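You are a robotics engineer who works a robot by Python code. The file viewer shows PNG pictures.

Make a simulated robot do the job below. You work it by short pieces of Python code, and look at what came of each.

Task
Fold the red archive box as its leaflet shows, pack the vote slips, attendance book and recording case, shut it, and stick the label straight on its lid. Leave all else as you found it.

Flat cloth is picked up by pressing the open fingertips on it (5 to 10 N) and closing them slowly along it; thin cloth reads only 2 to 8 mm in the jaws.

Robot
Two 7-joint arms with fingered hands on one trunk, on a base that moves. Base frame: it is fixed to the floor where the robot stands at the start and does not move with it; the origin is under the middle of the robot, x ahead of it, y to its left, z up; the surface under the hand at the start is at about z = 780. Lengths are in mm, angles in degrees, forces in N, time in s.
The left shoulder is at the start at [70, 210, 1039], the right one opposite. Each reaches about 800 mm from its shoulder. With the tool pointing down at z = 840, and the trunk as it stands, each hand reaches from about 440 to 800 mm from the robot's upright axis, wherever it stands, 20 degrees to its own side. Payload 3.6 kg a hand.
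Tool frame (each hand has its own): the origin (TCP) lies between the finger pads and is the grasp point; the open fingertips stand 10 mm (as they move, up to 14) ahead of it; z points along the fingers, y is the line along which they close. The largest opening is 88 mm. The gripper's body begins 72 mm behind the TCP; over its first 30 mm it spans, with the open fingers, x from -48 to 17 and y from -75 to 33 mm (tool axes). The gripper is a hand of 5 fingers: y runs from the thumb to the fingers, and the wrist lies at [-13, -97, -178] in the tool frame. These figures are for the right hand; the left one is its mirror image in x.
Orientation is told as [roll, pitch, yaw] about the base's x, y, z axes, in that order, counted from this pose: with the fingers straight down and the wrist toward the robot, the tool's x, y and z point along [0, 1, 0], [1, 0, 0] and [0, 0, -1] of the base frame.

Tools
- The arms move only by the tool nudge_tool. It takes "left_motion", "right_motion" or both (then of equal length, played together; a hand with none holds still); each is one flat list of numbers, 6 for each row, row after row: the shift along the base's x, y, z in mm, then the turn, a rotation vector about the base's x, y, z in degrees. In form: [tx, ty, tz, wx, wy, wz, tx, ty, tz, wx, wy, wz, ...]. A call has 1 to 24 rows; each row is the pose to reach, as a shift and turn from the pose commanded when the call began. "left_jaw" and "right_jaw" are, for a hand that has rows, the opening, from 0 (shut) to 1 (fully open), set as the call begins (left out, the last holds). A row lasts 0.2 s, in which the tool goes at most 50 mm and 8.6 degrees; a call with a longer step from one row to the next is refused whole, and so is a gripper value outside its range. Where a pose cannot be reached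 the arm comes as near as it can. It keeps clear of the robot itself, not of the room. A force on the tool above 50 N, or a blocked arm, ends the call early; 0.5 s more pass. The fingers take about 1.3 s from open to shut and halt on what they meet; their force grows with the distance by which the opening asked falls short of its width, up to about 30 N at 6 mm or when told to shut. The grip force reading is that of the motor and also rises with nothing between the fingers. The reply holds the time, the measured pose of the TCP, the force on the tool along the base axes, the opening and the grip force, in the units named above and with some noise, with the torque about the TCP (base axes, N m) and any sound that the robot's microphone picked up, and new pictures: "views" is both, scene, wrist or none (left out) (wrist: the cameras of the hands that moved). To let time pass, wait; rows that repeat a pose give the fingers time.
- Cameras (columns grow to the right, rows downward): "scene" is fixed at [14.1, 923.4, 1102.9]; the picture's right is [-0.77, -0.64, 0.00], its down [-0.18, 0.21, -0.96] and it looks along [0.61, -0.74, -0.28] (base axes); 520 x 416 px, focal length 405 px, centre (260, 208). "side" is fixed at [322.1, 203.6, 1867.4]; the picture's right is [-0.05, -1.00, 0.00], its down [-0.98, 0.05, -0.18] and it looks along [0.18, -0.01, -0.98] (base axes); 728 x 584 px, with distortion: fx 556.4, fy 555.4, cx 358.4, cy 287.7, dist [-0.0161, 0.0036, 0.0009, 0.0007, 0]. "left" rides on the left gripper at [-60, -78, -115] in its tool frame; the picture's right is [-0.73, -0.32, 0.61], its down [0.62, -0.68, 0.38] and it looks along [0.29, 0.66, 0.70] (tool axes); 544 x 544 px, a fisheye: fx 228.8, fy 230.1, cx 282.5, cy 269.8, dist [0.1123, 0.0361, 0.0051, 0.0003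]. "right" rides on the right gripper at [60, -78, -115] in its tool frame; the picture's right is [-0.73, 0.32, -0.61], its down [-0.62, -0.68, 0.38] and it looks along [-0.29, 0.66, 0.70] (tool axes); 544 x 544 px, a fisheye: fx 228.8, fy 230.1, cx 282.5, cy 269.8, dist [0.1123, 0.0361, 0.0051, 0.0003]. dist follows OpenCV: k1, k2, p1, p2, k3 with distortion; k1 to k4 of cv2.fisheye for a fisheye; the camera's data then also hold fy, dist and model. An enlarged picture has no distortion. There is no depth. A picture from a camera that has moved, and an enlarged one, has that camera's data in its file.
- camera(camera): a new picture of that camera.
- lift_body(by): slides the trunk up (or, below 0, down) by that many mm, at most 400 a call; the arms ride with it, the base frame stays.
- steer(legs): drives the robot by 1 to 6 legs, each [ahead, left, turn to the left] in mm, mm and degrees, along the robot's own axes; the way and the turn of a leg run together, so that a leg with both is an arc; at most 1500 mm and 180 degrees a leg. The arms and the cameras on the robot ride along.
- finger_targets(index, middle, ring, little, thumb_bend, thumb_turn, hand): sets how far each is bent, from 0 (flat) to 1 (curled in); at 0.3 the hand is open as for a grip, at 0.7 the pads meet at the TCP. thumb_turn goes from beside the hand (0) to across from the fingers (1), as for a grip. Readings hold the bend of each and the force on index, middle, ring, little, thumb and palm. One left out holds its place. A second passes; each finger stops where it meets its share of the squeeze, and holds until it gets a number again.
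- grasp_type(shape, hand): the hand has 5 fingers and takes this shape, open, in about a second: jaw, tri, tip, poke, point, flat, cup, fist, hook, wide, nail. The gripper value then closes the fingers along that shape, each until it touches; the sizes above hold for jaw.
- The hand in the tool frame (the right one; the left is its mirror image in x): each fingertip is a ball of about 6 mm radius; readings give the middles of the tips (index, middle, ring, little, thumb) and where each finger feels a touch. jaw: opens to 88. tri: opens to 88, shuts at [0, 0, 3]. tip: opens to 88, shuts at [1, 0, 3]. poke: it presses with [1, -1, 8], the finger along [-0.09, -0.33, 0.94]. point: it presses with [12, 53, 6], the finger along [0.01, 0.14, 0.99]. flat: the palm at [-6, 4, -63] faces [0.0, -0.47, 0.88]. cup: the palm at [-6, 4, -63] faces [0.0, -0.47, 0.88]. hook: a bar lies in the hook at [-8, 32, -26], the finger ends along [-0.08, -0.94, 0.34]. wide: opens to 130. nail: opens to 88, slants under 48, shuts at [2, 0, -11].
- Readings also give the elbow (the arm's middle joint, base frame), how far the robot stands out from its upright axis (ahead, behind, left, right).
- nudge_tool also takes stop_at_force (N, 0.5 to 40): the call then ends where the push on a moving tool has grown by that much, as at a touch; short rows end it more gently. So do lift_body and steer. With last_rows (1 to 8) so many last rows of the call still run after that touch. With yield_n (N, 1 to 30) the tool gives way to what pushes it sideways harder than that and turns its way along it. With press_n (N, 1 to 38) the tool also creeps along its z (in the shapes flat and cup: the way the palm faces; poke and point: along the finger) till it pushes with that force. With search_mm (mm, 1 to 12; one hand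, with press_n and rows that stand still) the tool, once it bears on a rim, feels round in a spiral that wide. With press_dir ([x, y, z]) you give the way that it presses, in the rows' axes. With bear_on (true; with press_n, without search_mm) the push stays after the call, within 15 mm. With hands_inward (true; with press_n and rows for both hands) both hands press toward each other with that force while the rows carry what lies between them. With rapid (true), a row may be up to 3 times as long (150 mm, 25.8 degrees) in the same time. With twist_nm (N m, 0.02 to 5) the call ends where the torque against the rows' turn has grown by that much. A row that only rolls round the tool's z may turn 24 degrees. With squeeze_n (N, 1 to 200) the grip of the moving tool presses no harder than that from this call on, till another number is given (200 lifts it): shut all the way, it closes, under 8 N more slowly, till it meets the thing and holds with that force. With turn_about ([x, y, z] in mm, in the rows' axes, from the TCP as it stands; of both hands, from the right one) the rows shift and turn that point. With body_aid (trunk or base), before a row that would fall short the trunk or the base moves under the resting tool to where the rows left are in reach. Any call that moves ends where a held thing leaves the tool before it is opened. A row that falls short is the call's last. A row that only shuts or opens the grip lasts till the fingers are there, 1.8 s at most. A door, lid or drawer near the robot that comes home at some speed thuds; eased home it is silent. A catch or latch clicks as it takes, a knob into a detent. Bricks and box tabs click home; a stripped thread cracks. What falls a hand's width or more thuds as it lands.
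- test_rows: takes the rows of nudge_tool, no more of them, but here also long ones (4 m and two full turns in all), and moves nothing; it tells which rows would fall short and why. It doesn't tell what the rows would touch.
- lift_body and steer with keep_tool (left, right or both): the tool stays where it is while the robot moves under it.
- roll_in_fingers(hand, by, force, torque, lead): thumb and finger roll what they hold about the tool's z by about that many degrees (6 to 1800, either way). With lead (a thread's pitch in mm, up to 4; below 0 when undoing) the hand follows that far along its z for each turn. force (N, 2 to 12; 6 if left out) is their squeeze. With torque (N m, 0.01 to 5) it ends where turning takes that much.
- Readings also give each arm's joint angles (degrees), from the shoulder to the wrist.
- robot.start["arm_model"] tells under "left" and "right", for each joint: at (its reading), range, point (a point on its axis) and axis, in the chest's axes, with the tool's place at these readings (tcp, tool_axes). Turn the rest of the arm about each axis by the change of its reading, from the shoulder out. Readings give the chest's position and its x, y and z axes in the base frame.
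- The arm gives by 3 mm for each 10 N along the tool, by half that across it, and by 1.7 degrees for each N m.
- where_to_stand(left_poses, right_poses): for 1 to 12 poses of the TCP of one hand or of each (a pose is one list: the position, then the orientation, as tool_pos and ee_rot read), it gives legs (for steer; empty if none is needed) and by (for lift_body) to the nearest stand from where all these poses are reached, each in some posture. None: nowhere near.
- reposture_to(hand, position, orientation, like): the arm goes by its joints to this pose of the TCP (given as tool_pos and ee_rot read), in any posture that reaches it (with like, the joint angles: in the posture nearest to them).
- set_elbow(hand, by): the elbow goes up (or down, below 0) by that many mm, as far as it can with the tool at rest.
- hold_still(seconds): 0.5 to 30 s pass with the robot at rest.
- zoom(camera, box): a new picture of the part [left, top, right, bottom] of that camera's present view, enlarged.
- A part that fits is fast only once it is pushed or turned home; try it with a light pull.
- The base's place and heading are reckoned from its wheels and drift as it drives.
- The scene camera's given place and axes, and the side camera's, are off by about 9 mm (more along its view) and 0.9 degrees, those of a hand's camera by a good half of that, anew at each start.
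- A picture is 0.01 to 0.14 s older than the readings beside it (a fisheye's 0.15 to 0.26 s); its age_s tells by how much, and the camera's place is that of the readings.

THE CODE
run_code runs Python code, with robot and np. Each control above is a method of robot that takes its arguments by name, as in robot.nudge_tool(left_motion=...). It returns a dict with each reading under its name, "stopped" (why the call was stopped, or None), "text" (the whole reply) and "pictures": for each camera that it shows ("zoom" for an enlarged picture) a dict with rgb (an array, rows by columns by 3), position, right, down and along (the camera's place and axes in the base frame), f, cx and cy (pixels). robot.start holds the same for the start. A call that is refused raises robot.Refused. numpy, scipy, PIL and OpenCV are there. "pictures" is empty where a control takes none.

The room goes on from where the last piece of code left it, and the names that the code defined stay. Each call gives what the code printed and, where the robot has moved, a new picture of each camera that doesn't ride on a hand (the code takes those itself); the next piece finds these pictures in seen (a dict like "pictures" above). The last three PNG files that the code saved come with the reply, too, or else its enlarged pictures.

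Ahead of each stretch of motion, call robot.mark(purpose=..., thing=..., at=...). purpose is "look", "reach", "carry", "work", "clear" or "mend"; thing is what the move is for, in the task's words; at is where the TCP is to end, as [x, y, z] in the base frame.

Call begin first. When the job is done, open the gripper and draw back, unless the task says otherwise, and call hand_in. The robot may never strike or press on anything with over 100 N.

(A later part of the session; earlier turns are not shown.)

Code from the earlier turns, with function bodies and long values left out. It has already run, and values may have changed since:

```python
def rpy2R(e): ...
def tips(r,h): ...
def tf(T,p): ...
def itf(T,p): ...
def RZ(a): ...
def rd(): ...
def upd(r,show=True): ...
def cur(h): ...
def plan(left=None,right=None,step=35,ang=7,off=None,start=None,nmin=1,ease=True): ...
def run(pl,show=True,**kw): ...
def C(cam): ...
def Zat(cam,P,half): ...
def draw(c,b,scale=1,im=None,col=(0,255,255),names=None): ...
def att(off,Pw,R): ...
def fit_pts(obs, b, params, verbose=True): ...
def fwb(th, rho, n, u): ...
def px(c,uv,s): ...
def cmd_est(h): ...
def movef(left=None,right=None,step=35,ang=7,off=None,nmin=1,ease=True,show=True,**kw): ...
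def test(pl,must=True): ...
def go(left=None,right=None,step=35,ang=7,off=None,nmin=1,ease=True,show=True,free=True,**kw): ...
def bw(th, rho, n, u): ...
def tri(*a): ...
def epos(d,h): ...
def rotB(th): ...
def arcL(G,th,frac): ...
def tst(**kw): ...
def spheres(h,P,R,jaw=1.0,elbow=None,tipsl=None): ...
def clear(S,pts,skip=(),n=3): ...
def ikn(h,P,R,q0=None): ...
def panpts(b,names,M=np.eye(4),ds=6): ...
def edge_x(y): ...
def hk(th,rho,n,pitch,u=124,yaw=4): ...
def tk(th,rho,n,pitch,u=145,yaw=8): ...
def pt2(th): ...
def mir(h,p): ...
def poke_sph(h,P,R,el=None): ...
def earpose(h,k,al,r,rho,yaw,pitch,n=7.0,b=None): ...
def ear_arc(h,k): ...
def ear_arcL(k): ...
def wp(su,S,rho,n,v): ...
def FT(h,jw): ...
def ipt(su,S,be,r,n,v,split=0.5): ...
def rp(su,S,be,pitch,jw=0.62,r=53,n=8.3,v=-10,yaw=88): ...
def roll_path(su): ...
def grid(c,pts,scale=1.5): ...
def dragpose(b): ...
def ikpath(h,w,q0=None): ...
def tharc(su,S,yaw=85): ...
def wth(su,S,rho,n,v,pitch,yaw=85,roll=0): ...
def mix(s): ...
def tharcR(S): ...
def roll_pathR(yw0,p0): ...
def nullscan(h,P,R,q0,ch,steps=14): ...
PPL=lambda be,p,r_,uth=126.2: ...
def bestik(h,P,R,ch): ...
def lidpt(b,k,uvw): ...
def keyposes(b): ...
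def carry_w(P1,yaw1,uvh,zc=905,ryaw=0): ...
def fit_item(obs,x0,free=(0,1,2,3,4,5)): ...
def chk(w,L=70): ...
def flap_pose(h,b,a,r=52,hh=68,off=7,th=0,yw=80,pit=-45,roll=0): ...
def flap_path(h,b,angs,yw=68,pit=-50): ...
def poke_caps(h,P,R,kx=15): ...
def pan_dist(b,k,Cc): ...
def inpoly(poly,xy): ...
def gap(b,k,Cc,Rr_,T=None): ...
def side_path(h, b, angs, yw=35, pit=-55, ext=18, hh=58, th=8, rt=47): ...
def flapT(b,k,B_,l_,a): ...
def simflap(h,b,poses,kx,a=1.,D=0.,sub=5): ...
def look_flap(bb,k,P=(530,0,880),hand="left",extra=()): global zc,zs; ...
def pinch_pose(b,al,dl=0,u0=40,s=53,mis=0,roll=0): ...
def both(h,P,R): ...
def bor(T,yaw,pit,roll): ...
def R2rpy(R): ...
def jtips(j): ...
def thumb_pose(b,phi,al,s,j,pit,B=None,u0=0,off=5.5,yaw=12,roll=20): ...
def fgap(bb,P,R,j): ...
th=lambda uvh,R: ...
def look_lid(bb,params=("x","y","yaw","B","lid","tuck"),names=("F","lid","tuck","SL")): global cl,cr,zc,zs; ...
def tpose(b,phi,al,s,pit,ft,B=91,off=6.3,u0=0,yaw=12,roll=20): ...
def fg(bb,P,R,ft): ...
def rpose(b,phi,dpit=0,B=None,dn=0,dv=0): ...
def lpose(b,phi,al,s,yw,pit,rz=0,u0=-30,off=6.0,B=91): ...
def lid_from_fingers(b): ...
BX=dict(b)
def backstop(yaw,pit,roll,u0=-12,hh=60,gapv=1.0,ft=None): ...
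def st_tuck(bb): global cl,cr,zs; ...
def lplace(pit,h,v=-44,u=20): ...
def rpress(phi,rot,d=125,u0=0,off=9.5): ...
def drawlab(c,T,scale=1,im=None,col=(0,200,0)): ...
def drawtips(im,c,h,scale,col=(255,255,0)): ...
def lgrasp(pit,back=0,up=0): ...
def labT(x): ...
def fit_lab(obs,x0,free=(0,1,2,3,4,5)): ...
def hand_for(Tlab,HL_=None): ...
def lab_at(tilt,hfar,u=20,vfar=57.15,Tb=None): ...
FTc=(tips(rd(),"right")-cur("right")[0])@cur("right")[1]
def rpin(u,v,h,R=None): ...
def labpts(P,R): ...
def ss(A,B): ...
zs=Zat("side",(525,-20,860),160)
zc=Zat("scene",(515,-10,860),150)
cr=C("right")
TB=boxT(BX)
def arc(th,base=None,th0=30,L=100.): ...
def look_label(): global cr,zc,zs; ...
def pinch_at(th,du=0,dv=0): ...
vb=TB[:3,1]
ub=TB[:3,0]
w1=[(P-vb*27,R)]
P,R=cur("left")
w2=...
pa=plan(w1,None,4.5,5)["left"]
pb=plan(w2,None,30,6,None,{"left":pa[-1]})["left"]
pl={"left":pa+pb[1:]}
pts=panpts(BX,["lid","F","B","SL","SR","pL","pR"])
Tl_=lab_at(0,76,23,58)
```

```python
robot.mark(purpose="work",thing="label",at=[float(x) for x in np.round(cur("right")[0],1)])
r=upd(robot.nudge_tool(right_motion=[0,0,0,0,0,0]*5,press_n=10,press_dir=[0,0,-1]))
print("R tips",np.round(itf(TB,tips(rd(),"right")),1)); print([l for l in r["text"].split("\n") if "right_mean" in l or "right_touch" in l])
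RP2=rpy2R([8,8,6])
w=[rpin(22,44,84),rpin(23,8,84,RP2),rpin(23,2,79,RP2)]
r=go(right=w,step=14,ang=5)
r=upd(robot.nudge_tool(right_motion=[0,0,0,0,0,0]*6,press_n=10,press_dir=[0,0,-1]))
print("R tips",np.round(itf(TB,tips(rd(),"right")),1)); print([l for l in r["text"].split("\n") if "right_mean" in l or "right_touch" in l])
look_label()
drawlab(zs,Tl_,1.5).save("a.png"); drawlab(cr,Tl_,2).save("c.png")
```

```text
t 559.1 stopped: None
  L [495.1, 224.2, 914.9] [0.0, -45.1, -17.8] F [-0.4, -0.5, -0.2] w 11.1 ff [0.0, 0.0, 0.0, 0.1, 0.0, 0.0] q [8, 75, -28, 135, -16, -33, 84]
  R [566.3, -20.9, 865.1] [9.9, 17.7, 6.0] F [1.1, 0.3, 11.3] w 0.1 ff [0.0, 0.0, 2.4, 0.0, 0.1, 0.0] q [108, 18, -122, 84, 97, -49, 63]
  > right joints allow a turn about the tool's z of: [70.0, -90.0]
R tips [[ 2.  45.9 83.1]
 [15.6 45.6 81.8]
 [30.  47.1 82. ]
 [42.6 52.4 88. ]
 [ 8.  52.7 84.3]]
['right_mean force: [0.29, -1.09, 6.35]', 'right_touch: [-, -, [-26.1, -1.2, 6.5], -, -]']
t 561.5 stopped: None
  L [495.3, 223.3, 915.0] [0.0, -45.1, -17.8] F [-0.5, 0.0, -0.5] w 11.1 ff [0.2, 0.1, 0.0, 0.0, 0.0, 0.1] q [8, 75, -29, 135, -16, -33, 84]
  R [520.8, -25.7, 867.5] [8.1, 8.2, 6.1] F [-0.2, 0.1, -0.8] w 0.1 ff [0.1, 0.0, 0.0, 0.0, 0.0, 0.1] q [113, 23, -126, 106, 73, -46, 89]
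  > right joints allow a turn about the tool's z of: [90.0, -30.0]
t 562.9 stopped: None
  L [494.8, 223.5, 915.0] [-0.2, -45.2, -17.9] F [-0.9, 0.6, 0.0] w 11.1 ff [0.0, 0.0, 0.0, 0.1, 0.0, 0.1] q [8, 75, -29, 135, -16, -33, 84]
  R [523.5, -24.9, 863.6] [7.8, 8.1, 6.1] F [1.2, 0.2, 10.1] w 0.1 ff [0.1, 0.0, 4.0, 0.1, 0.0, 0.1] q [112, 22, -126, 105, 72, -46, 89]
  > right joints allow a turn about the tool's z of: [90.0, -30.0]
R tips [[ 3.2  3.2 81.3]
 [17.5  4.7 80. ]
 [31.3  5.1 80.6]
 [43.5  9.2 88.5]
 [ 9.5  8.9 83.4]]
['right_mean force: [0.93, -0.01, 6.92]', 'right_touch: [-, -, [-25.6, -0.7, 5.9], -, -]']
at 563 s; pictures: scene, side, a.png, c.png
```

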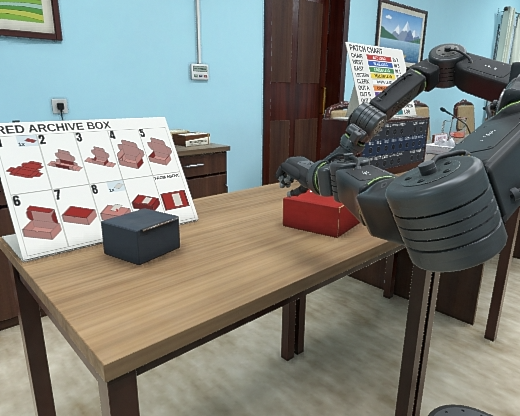

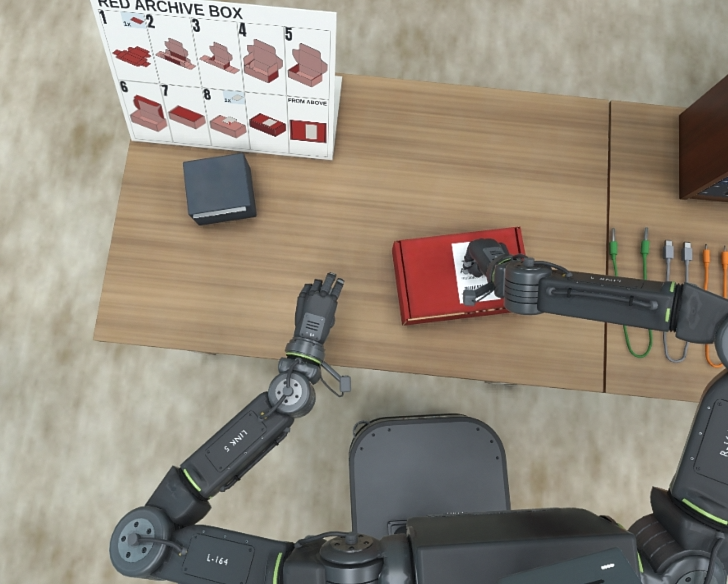

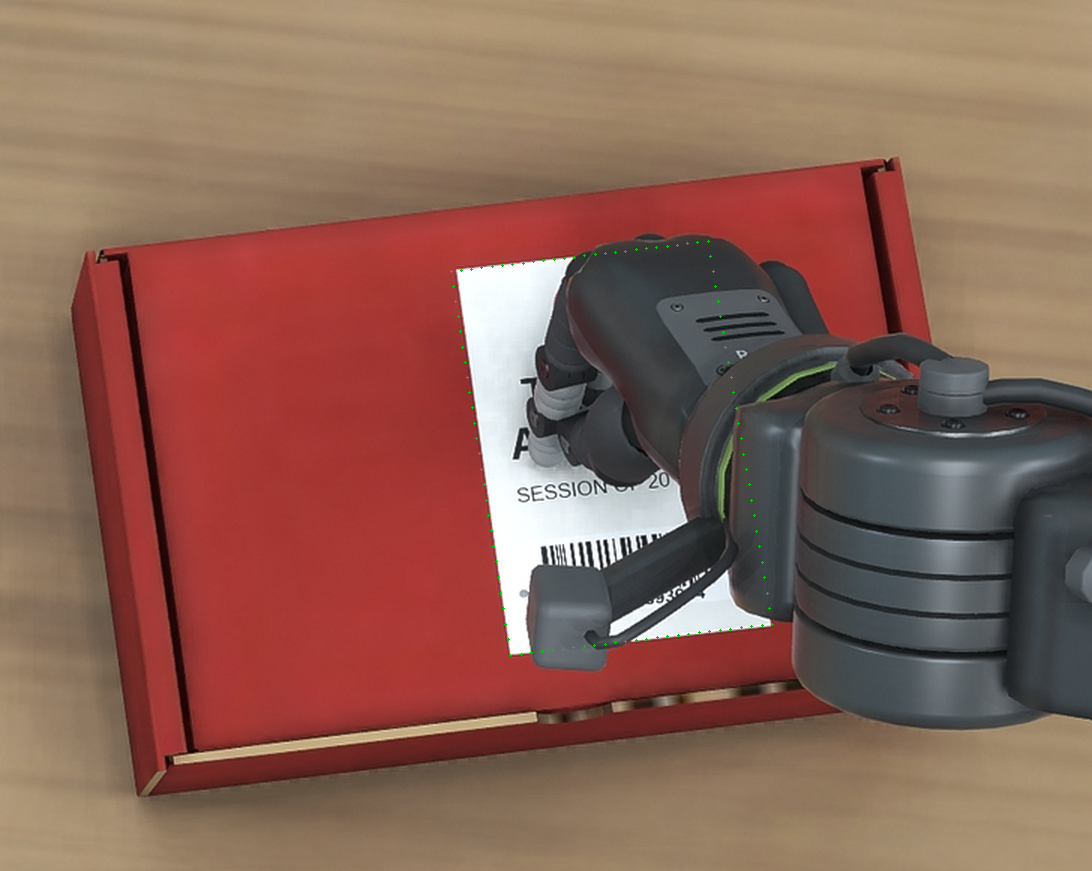

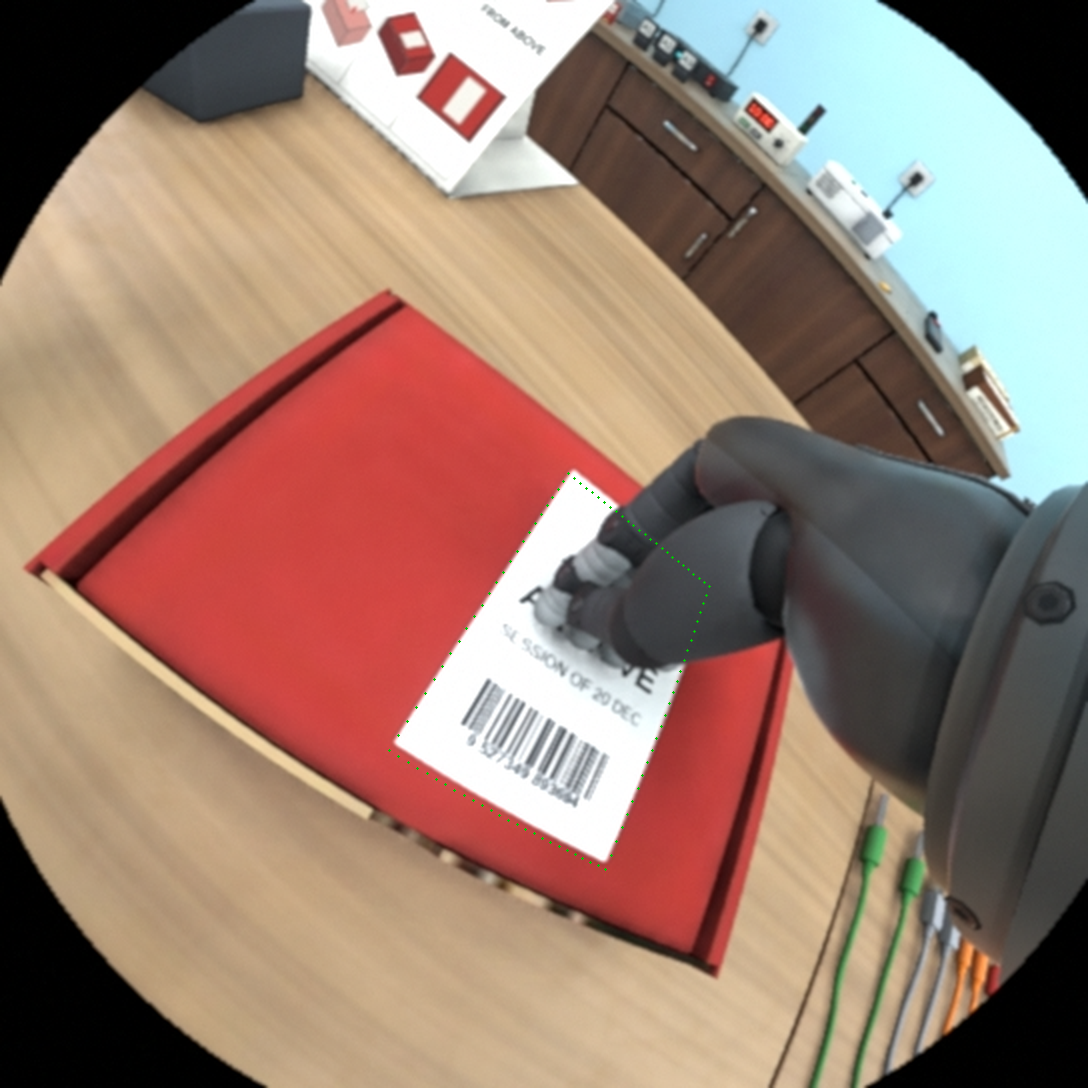

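```python
RP3=rpy2R([7,4,6])
w=[rpin(23,0,83,RP2),rpin(23,-34,83,RP3),rpin(23,-40,78,RP3)]
robot.mark(purpose="work",thing="label",at=[float(x) for x in np.round(w[-1][0],1)])
r=go(right=w,step=14,ang=5)
r=upd(robot.nudge_tool(right_motion=[0,0,0,0,0,0]*8,press_n=12,press_dir=[0,0,-1]))
print("R tips",np.round(itf(TB,tips(rd(),"right")),1))
zA=Zat("side",(525,-20,860),160); cA=C("right"); PA=cur("right")[0]
rows=[]
for s in (0,0,0,0,1,2,3,4,5,5): rows+=list(-vb*s)+[0,0,0]
r=upd(robot.nudge_tool(right_motion=[float(x) for x in rows],press_n=1.5,press_dir=[0,0,-1]))
print("R tips",np.round(itf(TB,tips(rd(),"right")),1),"moved",np.round(TB[:3,:3].T@(cur("right")[0]-PA),1))
zB=Zat("side",(525,-20,860),160); cr=C("right")
drawlab(zA,Tl_,1.5,draw(zA,BX,1.5,names=["lid"])).save("a.png"); drawlab(zB,Tl_,1.5,draw(zB,BX,1.5,names=["lid"])).save("b.png")
```

```text
t 564.4 stopped: None
  L [495.6, 223.6, 914.9] [-0.1, -45.1, -18.0] F [-0.2, 0.2, -0.3] w 11.1 ff [0.0, 0.1, 0.0, 0.1, 0.1, 0.1] q [8, 75, -29, 135, -16, -33, 84]
  R [475.5, -28.0, 864.9] [7.4, 4.0, 5.9] F [0.2, -1.2, -0.2] w 0.1 ff [0.0, 0.0, 0.0, 0.1, 0.0, 0.0] q [115, 25, -126, 119, 59, -52, 105]
  > right joints allow a turn about the tool's z of: [110.0, -40.0]
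t 566.1 stopped: None
  L [495.2, 223.7, 915.0] [-0.1, -45.1, -18.0] F [0.1, 0.7, 0.2] w 11.1 ff [0.0, 0.1, 0.0, 0.0, 0.0, 0.1] q [8, 75, -29, 135, -16, -33, 84]
  R [476.6, -26.9, 860.9] [7.0, 4.0, 6.0] F [2.2, -0.4, 11.4] w 0.1 ff [0.0, 26.7, 3.9, 0.1, 0.0, 0.0] q [114, 25, -126, 118, 59, -52, 105]
  > right joints allow a turn about the tool's z of: [110.0, -40.0]
R tips [[  2.1 -43.6  78.5]
 [ 15.8 -42.4  77.4]
 [ 29.8 -41.3  78.1]
 [ 42.3 -38.2  86.6]
 [  8.8 -37.6  81. ]]
t 568.3 stopped: None
  L [495.6, 223.5, 915.1] [-0.1, -45.1, -18.0] F [-0.2, -0.8, -0.1] w 11.1 ff [0.0, 0.0, 0.0, 0.0, 0.0, 0.0] q [8, 75, -29, 135, -16, -33, 84]
  R [471.0, -28.9, 862.8] [7.2, 4.2, 6.0] F [0.6, -0.2, 1.5] w 0.1 ff [0.0, 0.0, 0.0, 0.0, 0.0, 0.0] q [114, 25, -126, 120, 58, -52, 105]
  > right joints allow a turn about the tool's z of: [110.0, -40.0]
R tips [[  3.7 -49.3  80.4]
 [ 17.5 -47.3  78.2]
 [ 31.6 -46.7  79.6]
 [ 44.  -43.9  88.4]
 [  9.8 -43.6  84.1]] moved [ 1.6 -5.7  1.9]
at 568 s; pictures: scene, side, a.png, b.png
```

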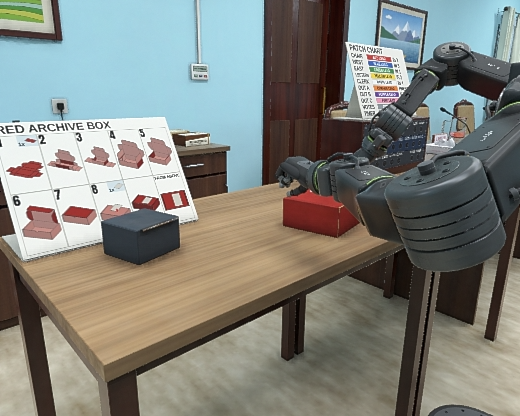

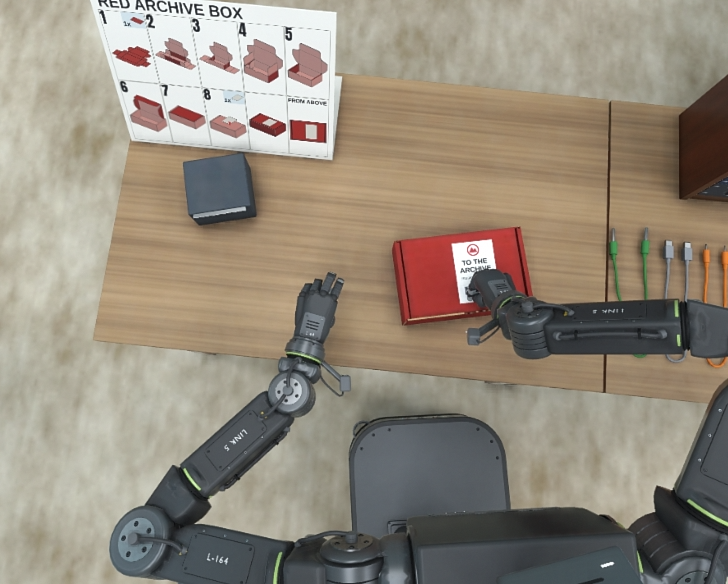

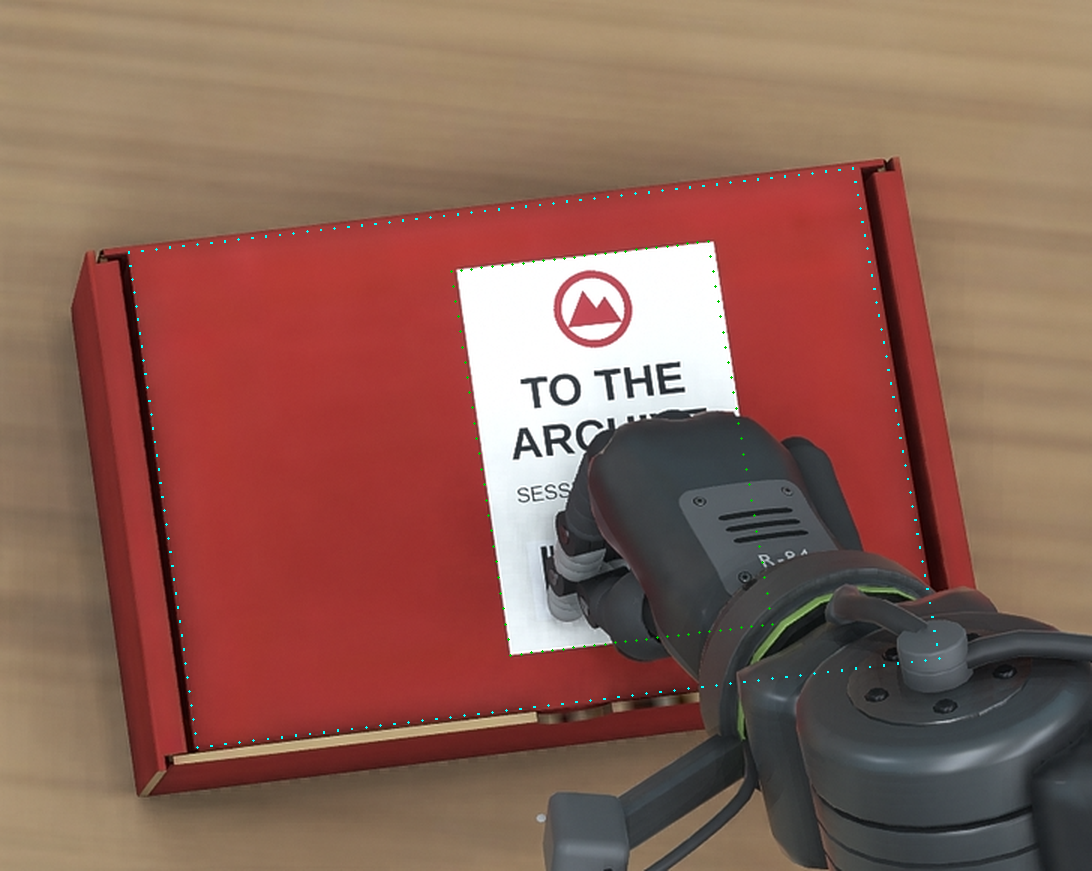

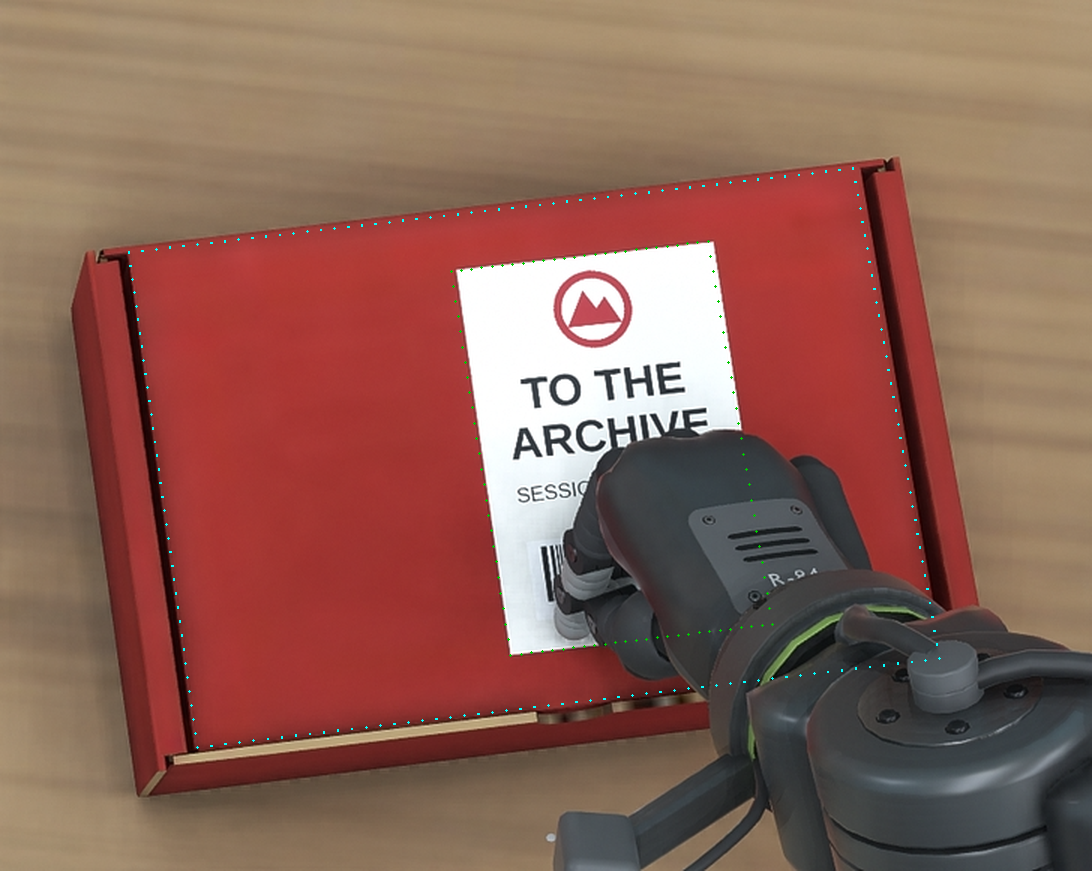

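```python
FTl=np.array([mir("left",p) for p in FTc]); 
def lhold(u,v,h,rot): return att(np.array([1,0,3.]),tf(TB,[u,v,h+6.5]),rpy2R(rot))
RS=rpy2R([7,5,6])
loop=[rpin(u,v,73,RS) for u,v in ((24,-47),(5,-45),(3,0),(5,46),(23,49),(41,46),(43,0),(41,-46))]
for rot in ([-6,-12,-35],[-5,-20,-45],[0,-8,-50]):
    w=[lhold(-120,-12,112,[rot[0]/2,(rot[1]-45)/2,(rot[2]-18)/2]),lhold(-78,-5,92,rot),lhold(-76,-5,78,rot)]
    print(rot,tst(left=w),tst(left=w+[w[-1]]*3,right=loop),min((round(o[0]),)+o[1:] for o in [ss(spheres("left",*w[-1],0),spheres("right",*x,0)) for x in loop]),clear(spheres("left",*w[-1],0),pts,n=4))
```

```text
[-6, -12, -35] every row is in reach every row is in reach (18, 'cam', 'cam') [('thtip', 4), ('tip1', 6), ('tip2', 7), ('tip0', 7)]
[-5, -20, -45] every row is in reach every row is in reach (38, 'f0', 'f0') [('thtip', 3), ('tip1', 7), ('tip0', 8), ('tip2', 9)]
[0, -8, -50] every row is in reach every row is in reach (26, 'palm', 'cam') [('thtip', 4), ('tip1', 7), ('tip0', 7), ('tip2', 9)]
at 568 s; pictures: scene, side
```

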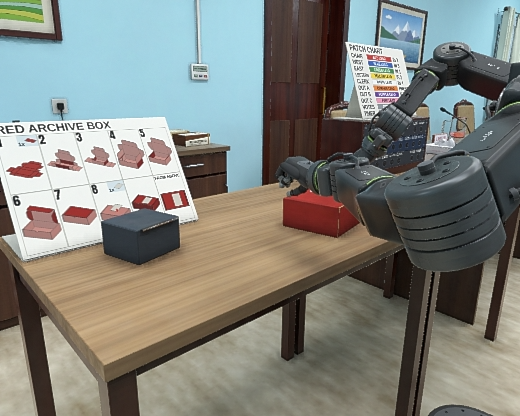

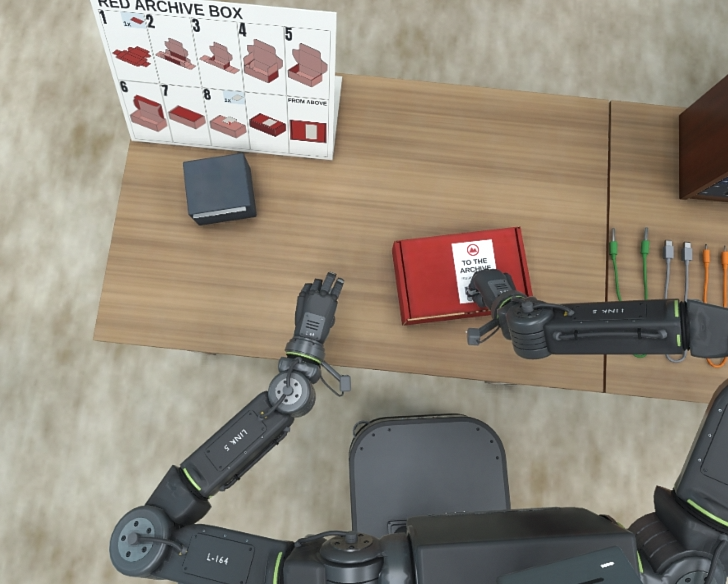

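```python
rot=[-5,-20,-45]
w=[lhold(-135,-12,112,[-2.5,-30,-34]),lhold(-86,-5,92,rot),lhold(-82,-5,76.5,rot)]
robot.mark(purpose="reach",thing="lid of the red archive box",at=[float(x) for x in np.round(w[-1][0],1)])
r=go(left=w,step=24,ang=6,left_jaw=0.0)
robot.mark(purpose="work",thing="lid of the red archive box (hold it for the label)",at=[float(x) for x in np.round(w[-1][0]-[0,0,3],1)])
r=upd(robot.nudge_tool(left_motion=[0,0,0,0,0,0]*5,press_n=10,press_dir=[0,0,-1],bear_on=True))
print("L tips",np.round(itf(TB,tips(rd(),"left")),1))
zs=Zat("side",(525,-20,860),200); cr=C("right")
drawlab(zs,Tl_,1.5,draw(zs,BX,1.5,names=["lid"])).save("a.png"); drawlab(cr,Tl_,2).save("b.png")
```

```text
t 570.7 stopped: None
  L [507.5, 64.5, 867.4] [-4.7, -19.9, -44.9] F [-0.3, -0.1, 0.0] w 0.0 ff [0.0, 0.1, 0.0, 0.1, 0.0, 0.1] q [57, 51, -68, 118, 54, -40, 24]
  R [470.9, -28.8, 862.8] [7.3, 4.2, 6.0] F [0.3, 0.6, 1.2] w 0.1 ff [0.0, 0.0, 0.0, 0.1, 0.0, 0.1] q [114, 25, -126, 120, 58, -53, 106]
  > left joints allow a turn about the tool's z of: [180.0, -50.0]
t 571.9 stopped: None
  L [506.7, 64.7, 863.6] [-4.5, -20.3, -45.1] F [-0.9, 0.5, 11.2] w 0.0 ff [0.1, 21.2, 0.0, 0.1, 0.0, 0.1] q [56, 51, -68, 117, 54, -39, 24]
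  R [471.1, -28.8, 862.9] [7.3, 4.2, 5.9] F [-0.9, -0.4, 2.1] w 0.1 ff [0.0, 0.0, 0.0, 0.0, 0.0, 0.1] q [114, 25, -126, 120, 58, -52, 105]
  > left joints allow a turn about the tool's z of: [180.0, -50.0]
L tips [[ -75.5  -13.5   81.5]
 [ -85.3   -0.7   81.4]
 [-115.6   -2.1  132.8]
 [-122.4    3.6  134.7]
 [ -81.8   -8.8   82.7]]
at 572 s; pictures: scene, side, a.png, b.png
```

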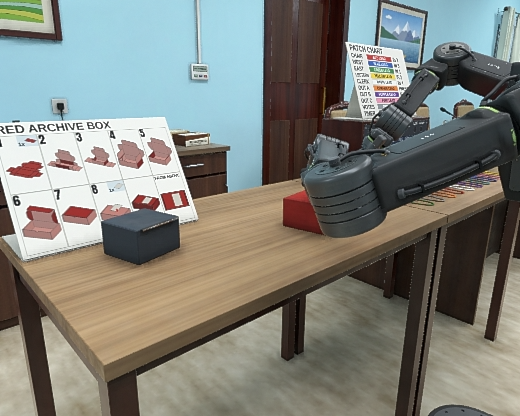

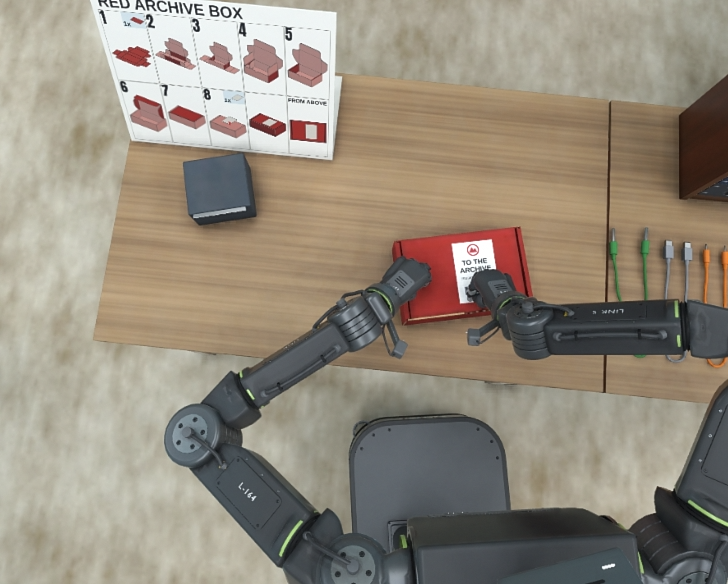

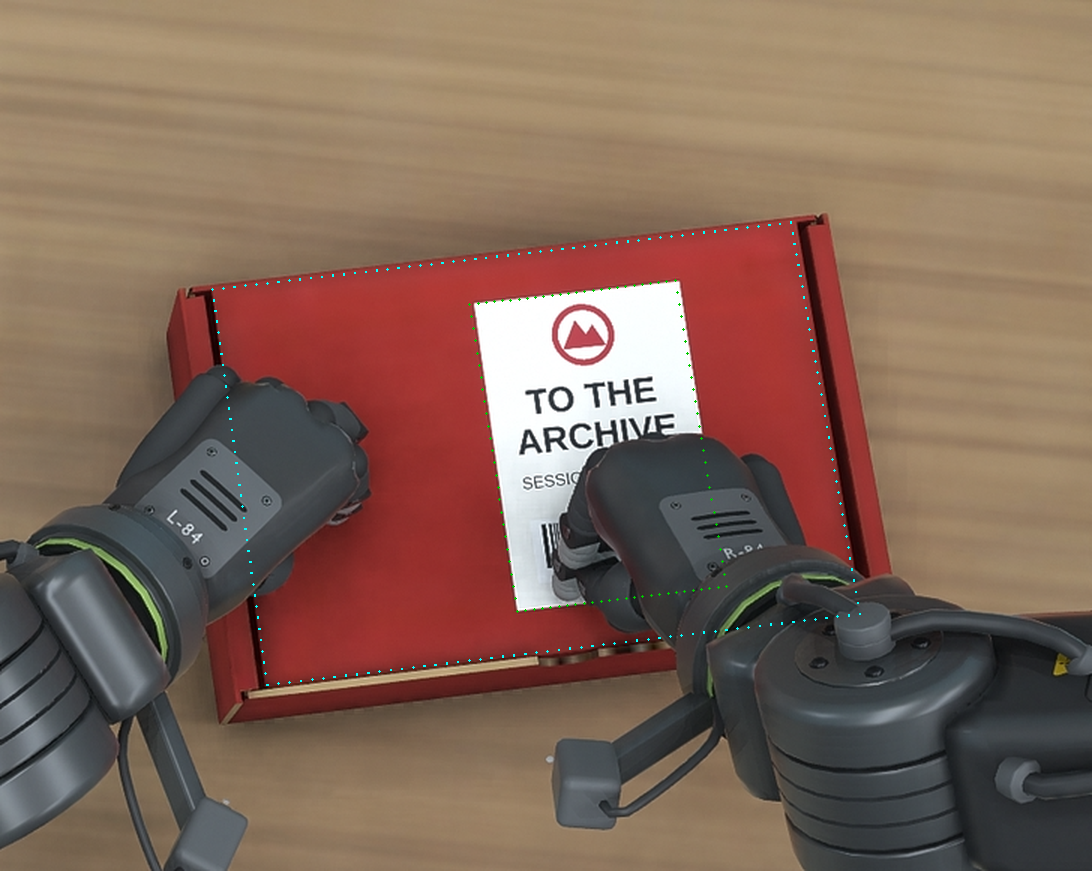

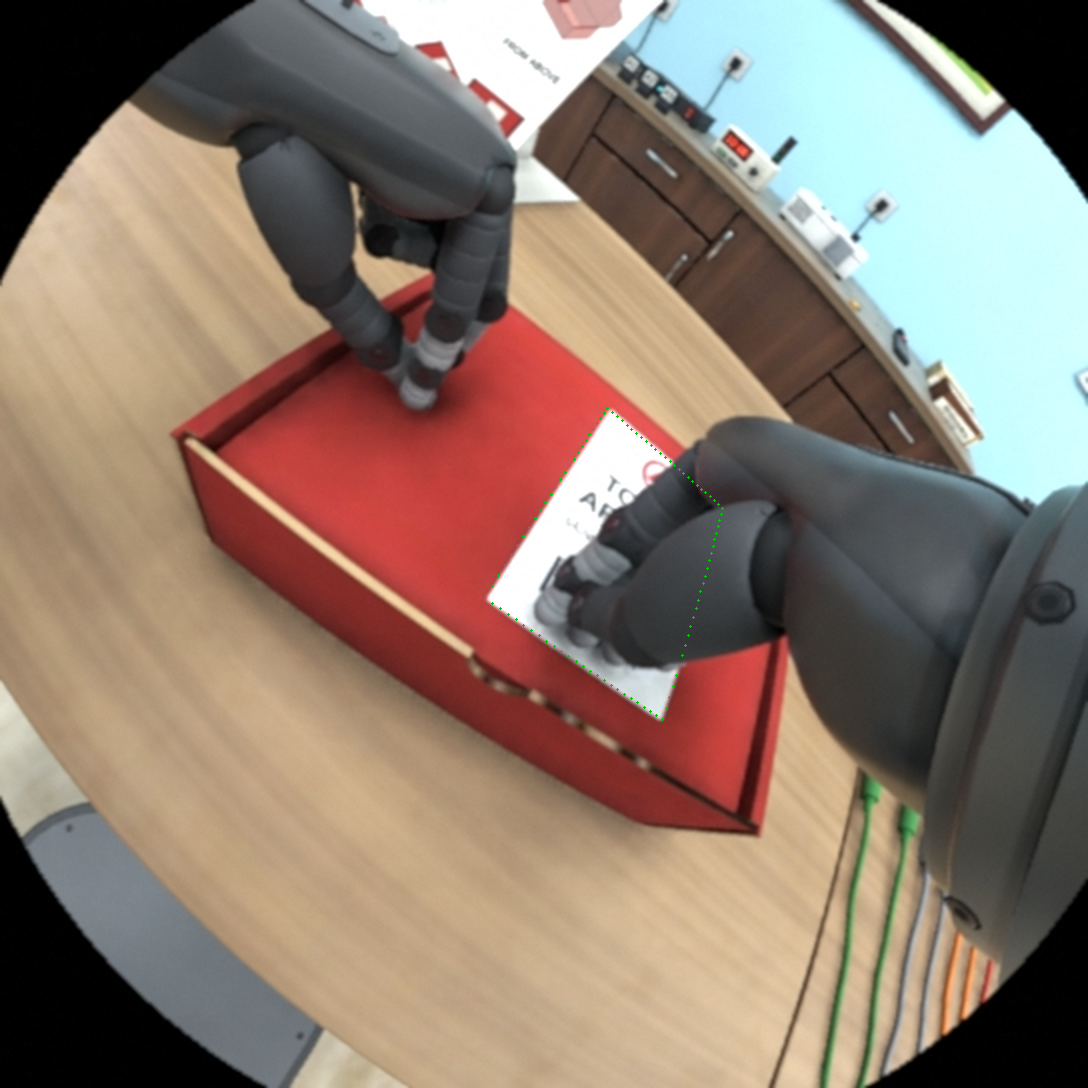

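```python
robot.mark(purpose="work",thing="label",at=[float(x) for x in np.round(rpin(43,46,75,RS)[0],1)])
rows=[]
for s in (0,0,1.5,4,8,12): rows+=list(vb*s+[0,0,0.05*s])+[0,0,0]
PA=cur("right")[0]
r=upd(robot.nudge_tool(right_motion=[float(x) for x in rows],press_n=6,press_dir=[0,0,-1]))
print("moved",np.round(TB[:3,:3].T@(cur("right")[0]-PA),1)); print("R tips",np.round(itf(TB,tips(rd(),"right")),1)); print([l for l in r["text"].split("\n") if "right_touch" in l])
zs=Zat("side",(525,-20,860),200)
drawlab(zs,Tl_,1.5,draw(zs,BX,1.5,names=["lid"])).save("a.png")
```

```text
t 573.6 stopped: None
  L [506.7, 64.7, 863.7] [-4.5, -20.3, -45.1] F [0.8, 1.0, 10.5] w 0.0 ff [0.1, 19.5, 0.1, 0.0, 0.1, 0.0] q [56, 51, -68, 117, 54, -39, 24]
  R [483.6, -27.7, 862.2] [7.3, 4.2, 5.9] F [-1.8, 0.9, 3.5] w 0.1 ff [0.0, 0.0, 0.6, 0.0, 0.0, 0.0] q [114, 25, -126, 117, 59, -51, 103]
  > right joints allow a turn about the tool's z of: [110.0, -40.0]
moved [-0.3 12.5 -0.7]
R tips [[  3.3 -36.6  79.8]
 [ 17.2 -35.   79.3]
 [ 31.4 -33.9  79.5]
 [ 43.6 -31.3  87.7]
 [  9.5 -30.9  83.5]]
['right_touch: [-, -, [-26.6, -0.1, 5.3], -, -]']
at 574 s; pictures: scene, side, a.png
```

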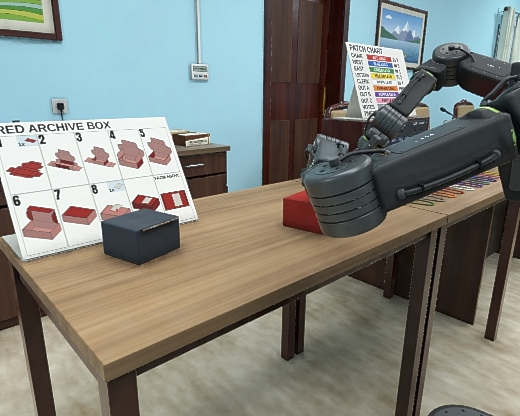

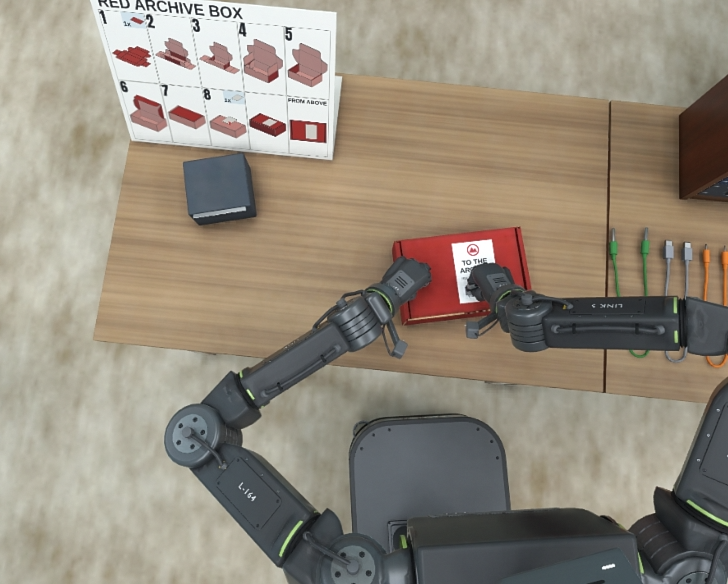

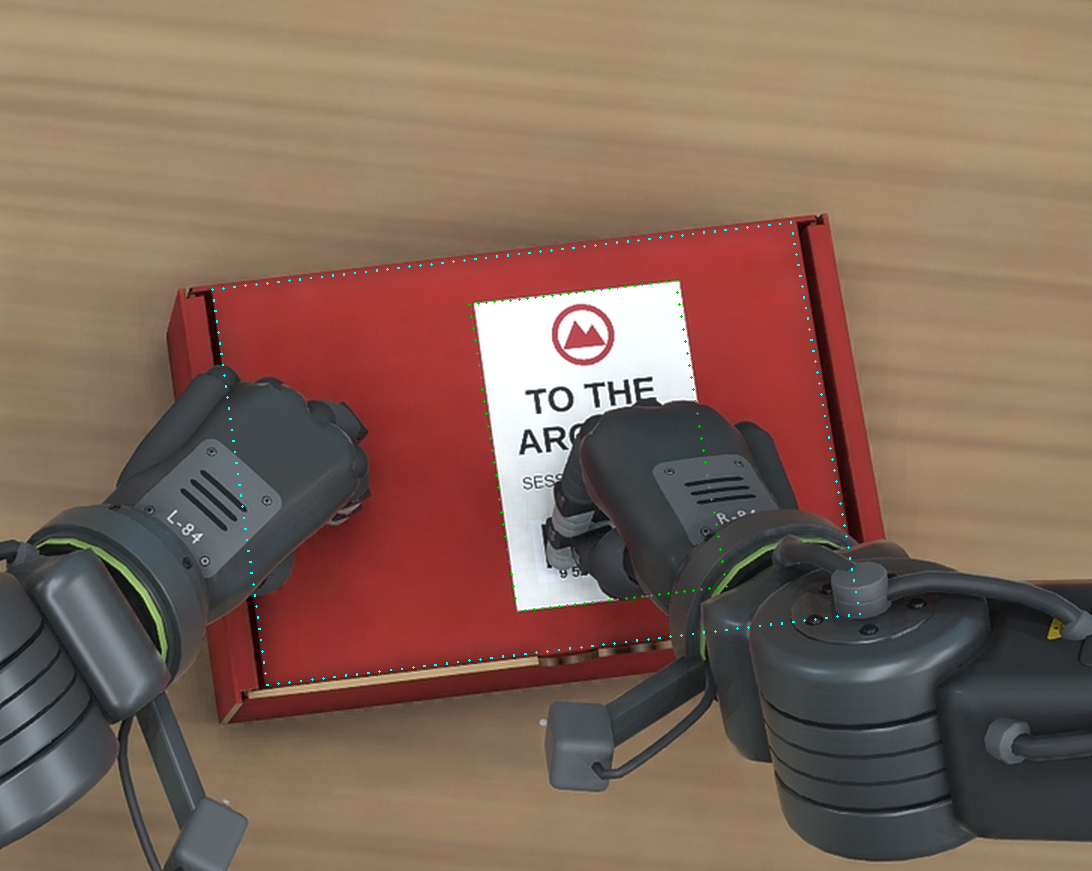

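```python
def rub(way,n=7,step=11):
    c=itf(TB,(tips(rd(),"right")[1]+tips(rd(),"right")[2])/2)[:2]; Q=np.array([c]+list(way),float)
    s=np.r_[0,np.cumsum(np.linalg.norm(np.diff(Q,axis=0),axis=1))]; k=min(24,int(np.ceil(s[-1]/step))); rows=[]
    for t in np.linspace(0,s[-1],k+1)[1:]:
        d=np.array([np.interp(t,s,Q[:,0]),np.interp(t,s,Q[:,1])])-c; rows+=list(TB[:3,:3]@[d[0],d[1],0.035*d[1]])+[0,0,0]
    return upd(robot.nudge_tool(right_motion=[float(x) for x in rows],press_n=n,press_dir=[0,0,-1]))
r=rub([(23,38),(18,46),(7,47),(2,40),(2,-40)])
print("R tips",np.round(itf(TB,tips(rd(),"right"))[:3],1))
zs=Zat("side",(525,-20,860),200)
drawlab(zs,Tl_,1.5,draw(zs,BX,1.5,names=["lid"])).save("a.png")
```

```text
t 577.7 stopped: None
  L [506.6, 64.7, 863.7] [-4.5, -20.2, -45.1] F [0.4, 0.2, 9.7] w 0.0 ff [0.1, 19.6, 0.0, 0.1, 0.0, 0.0] q [56, 51, -68, 117, 54, -39, 24]
  R [476.1, -4.4, 862.5] [7.3, 4.0, 6.0] F [2.4, -0.3, 5.8] w 0.1 ff [0.1, 0.0, 1.1, 0.0, 0.0, 0.1] q [111, 22, -122, 116, 59, -56, 104]
  > right joints allow a turn about the tool's z of: [100.0, -40.0]
R tips [[-20.4 -42.5  80.1]
 [ -6.5 -40.9  79.6]
 [  7.5 -39.3  79. ]]
at 578 s; pictures: scene, side, a.png
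```

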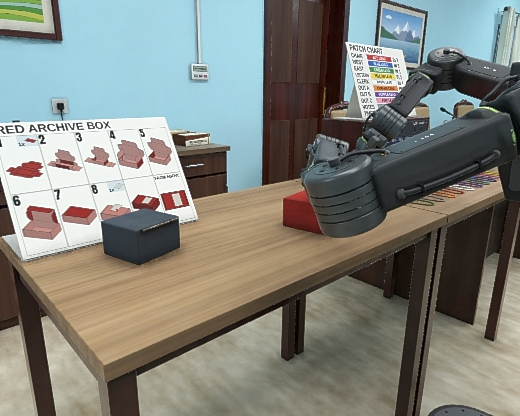

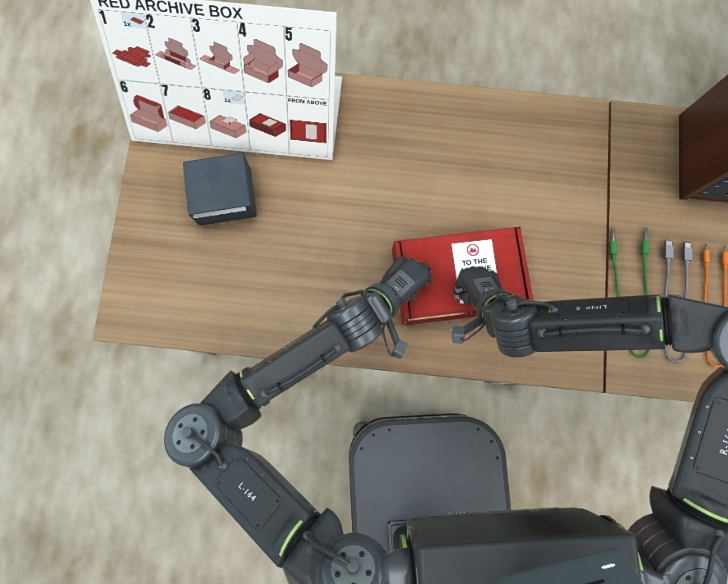

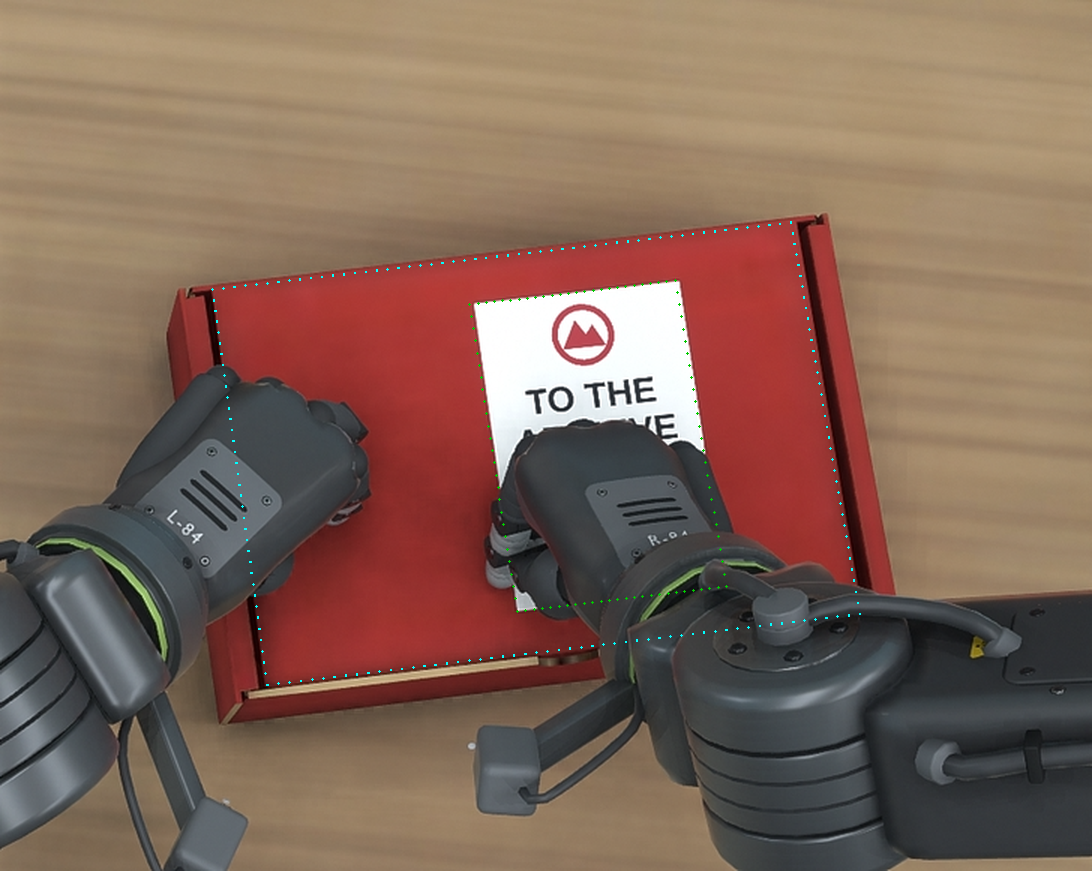

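```python
c=itf(TB,(tips(rd(),"right")[1]+tips(rd(),"right")[2])/2)[:2]; Q=np.array([c,(5,-47),(36,-47),(43,-40),(43,47)],float)
s=np.r_[0,np.cumsum(np.linalg.norm(np.diff(Q,axis=0),axis=1))]; k=int(np.ceil(s[-1]/10)); rows=[]
for t in np.linspace(0,s[-1],k+1)[1:]:
    d=np.array([np.interp(t,s,Q[:,0]),np.interp(t,s,Q[:,1])])-c; f=min(1,t/45)
    rows+=list(TB[:3,:3]@[d[0],d[1],0.035*d[1]+1.7*f])+[5*f,3*f,0]
r=upd(robot.nudge_tool(right_motion=[float(x) for x in rows],press_n=7,press_dir=[0,0,-1]))
print("R tips",np.round(itf(TB,tips(rd(),"right"))[:4],1))
zs=Zat("side",(525,-20,860),200); cr=C("right")
drawlab(zs,Tl_,1.5,draw(zs,BX,1.5,names=["lid"])).save("a.png"); drawlab(cr,Tl_,2).save("b.png")
```

```text
t 581.1 stopped: None
  L [506.4, 64.7, 863.6] [-4.4, -20.3, -45.1] F [1.5, 1.0, 11.3] w 0.0 ff [0.0, 19.9, 0.0, 0.0, 0.1, 0.0] q [56, 51, -68, 117, 54, -39, 24]
  R [564.7, -41.5, 865.6] [12.4, 6.4, 6.6] F [-2.7, -0.1, 7.8] w 0.1 ff [0.1, 0.0, 2.2, 0.1, 0.1, 0.0] q [107, 27, -121, 97, 74, -43, 79]
  > right joints allow a turn about the tool's z of: [90.0, -100.0]
R tips [[22.4 43.3 83.7]
 [35.4 43.6 82.4]
 [49.6 43.4 81.7]
 [63.2 49.  87.8]]
at 581 s; pictures: scene, side, a.png, b.png
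```

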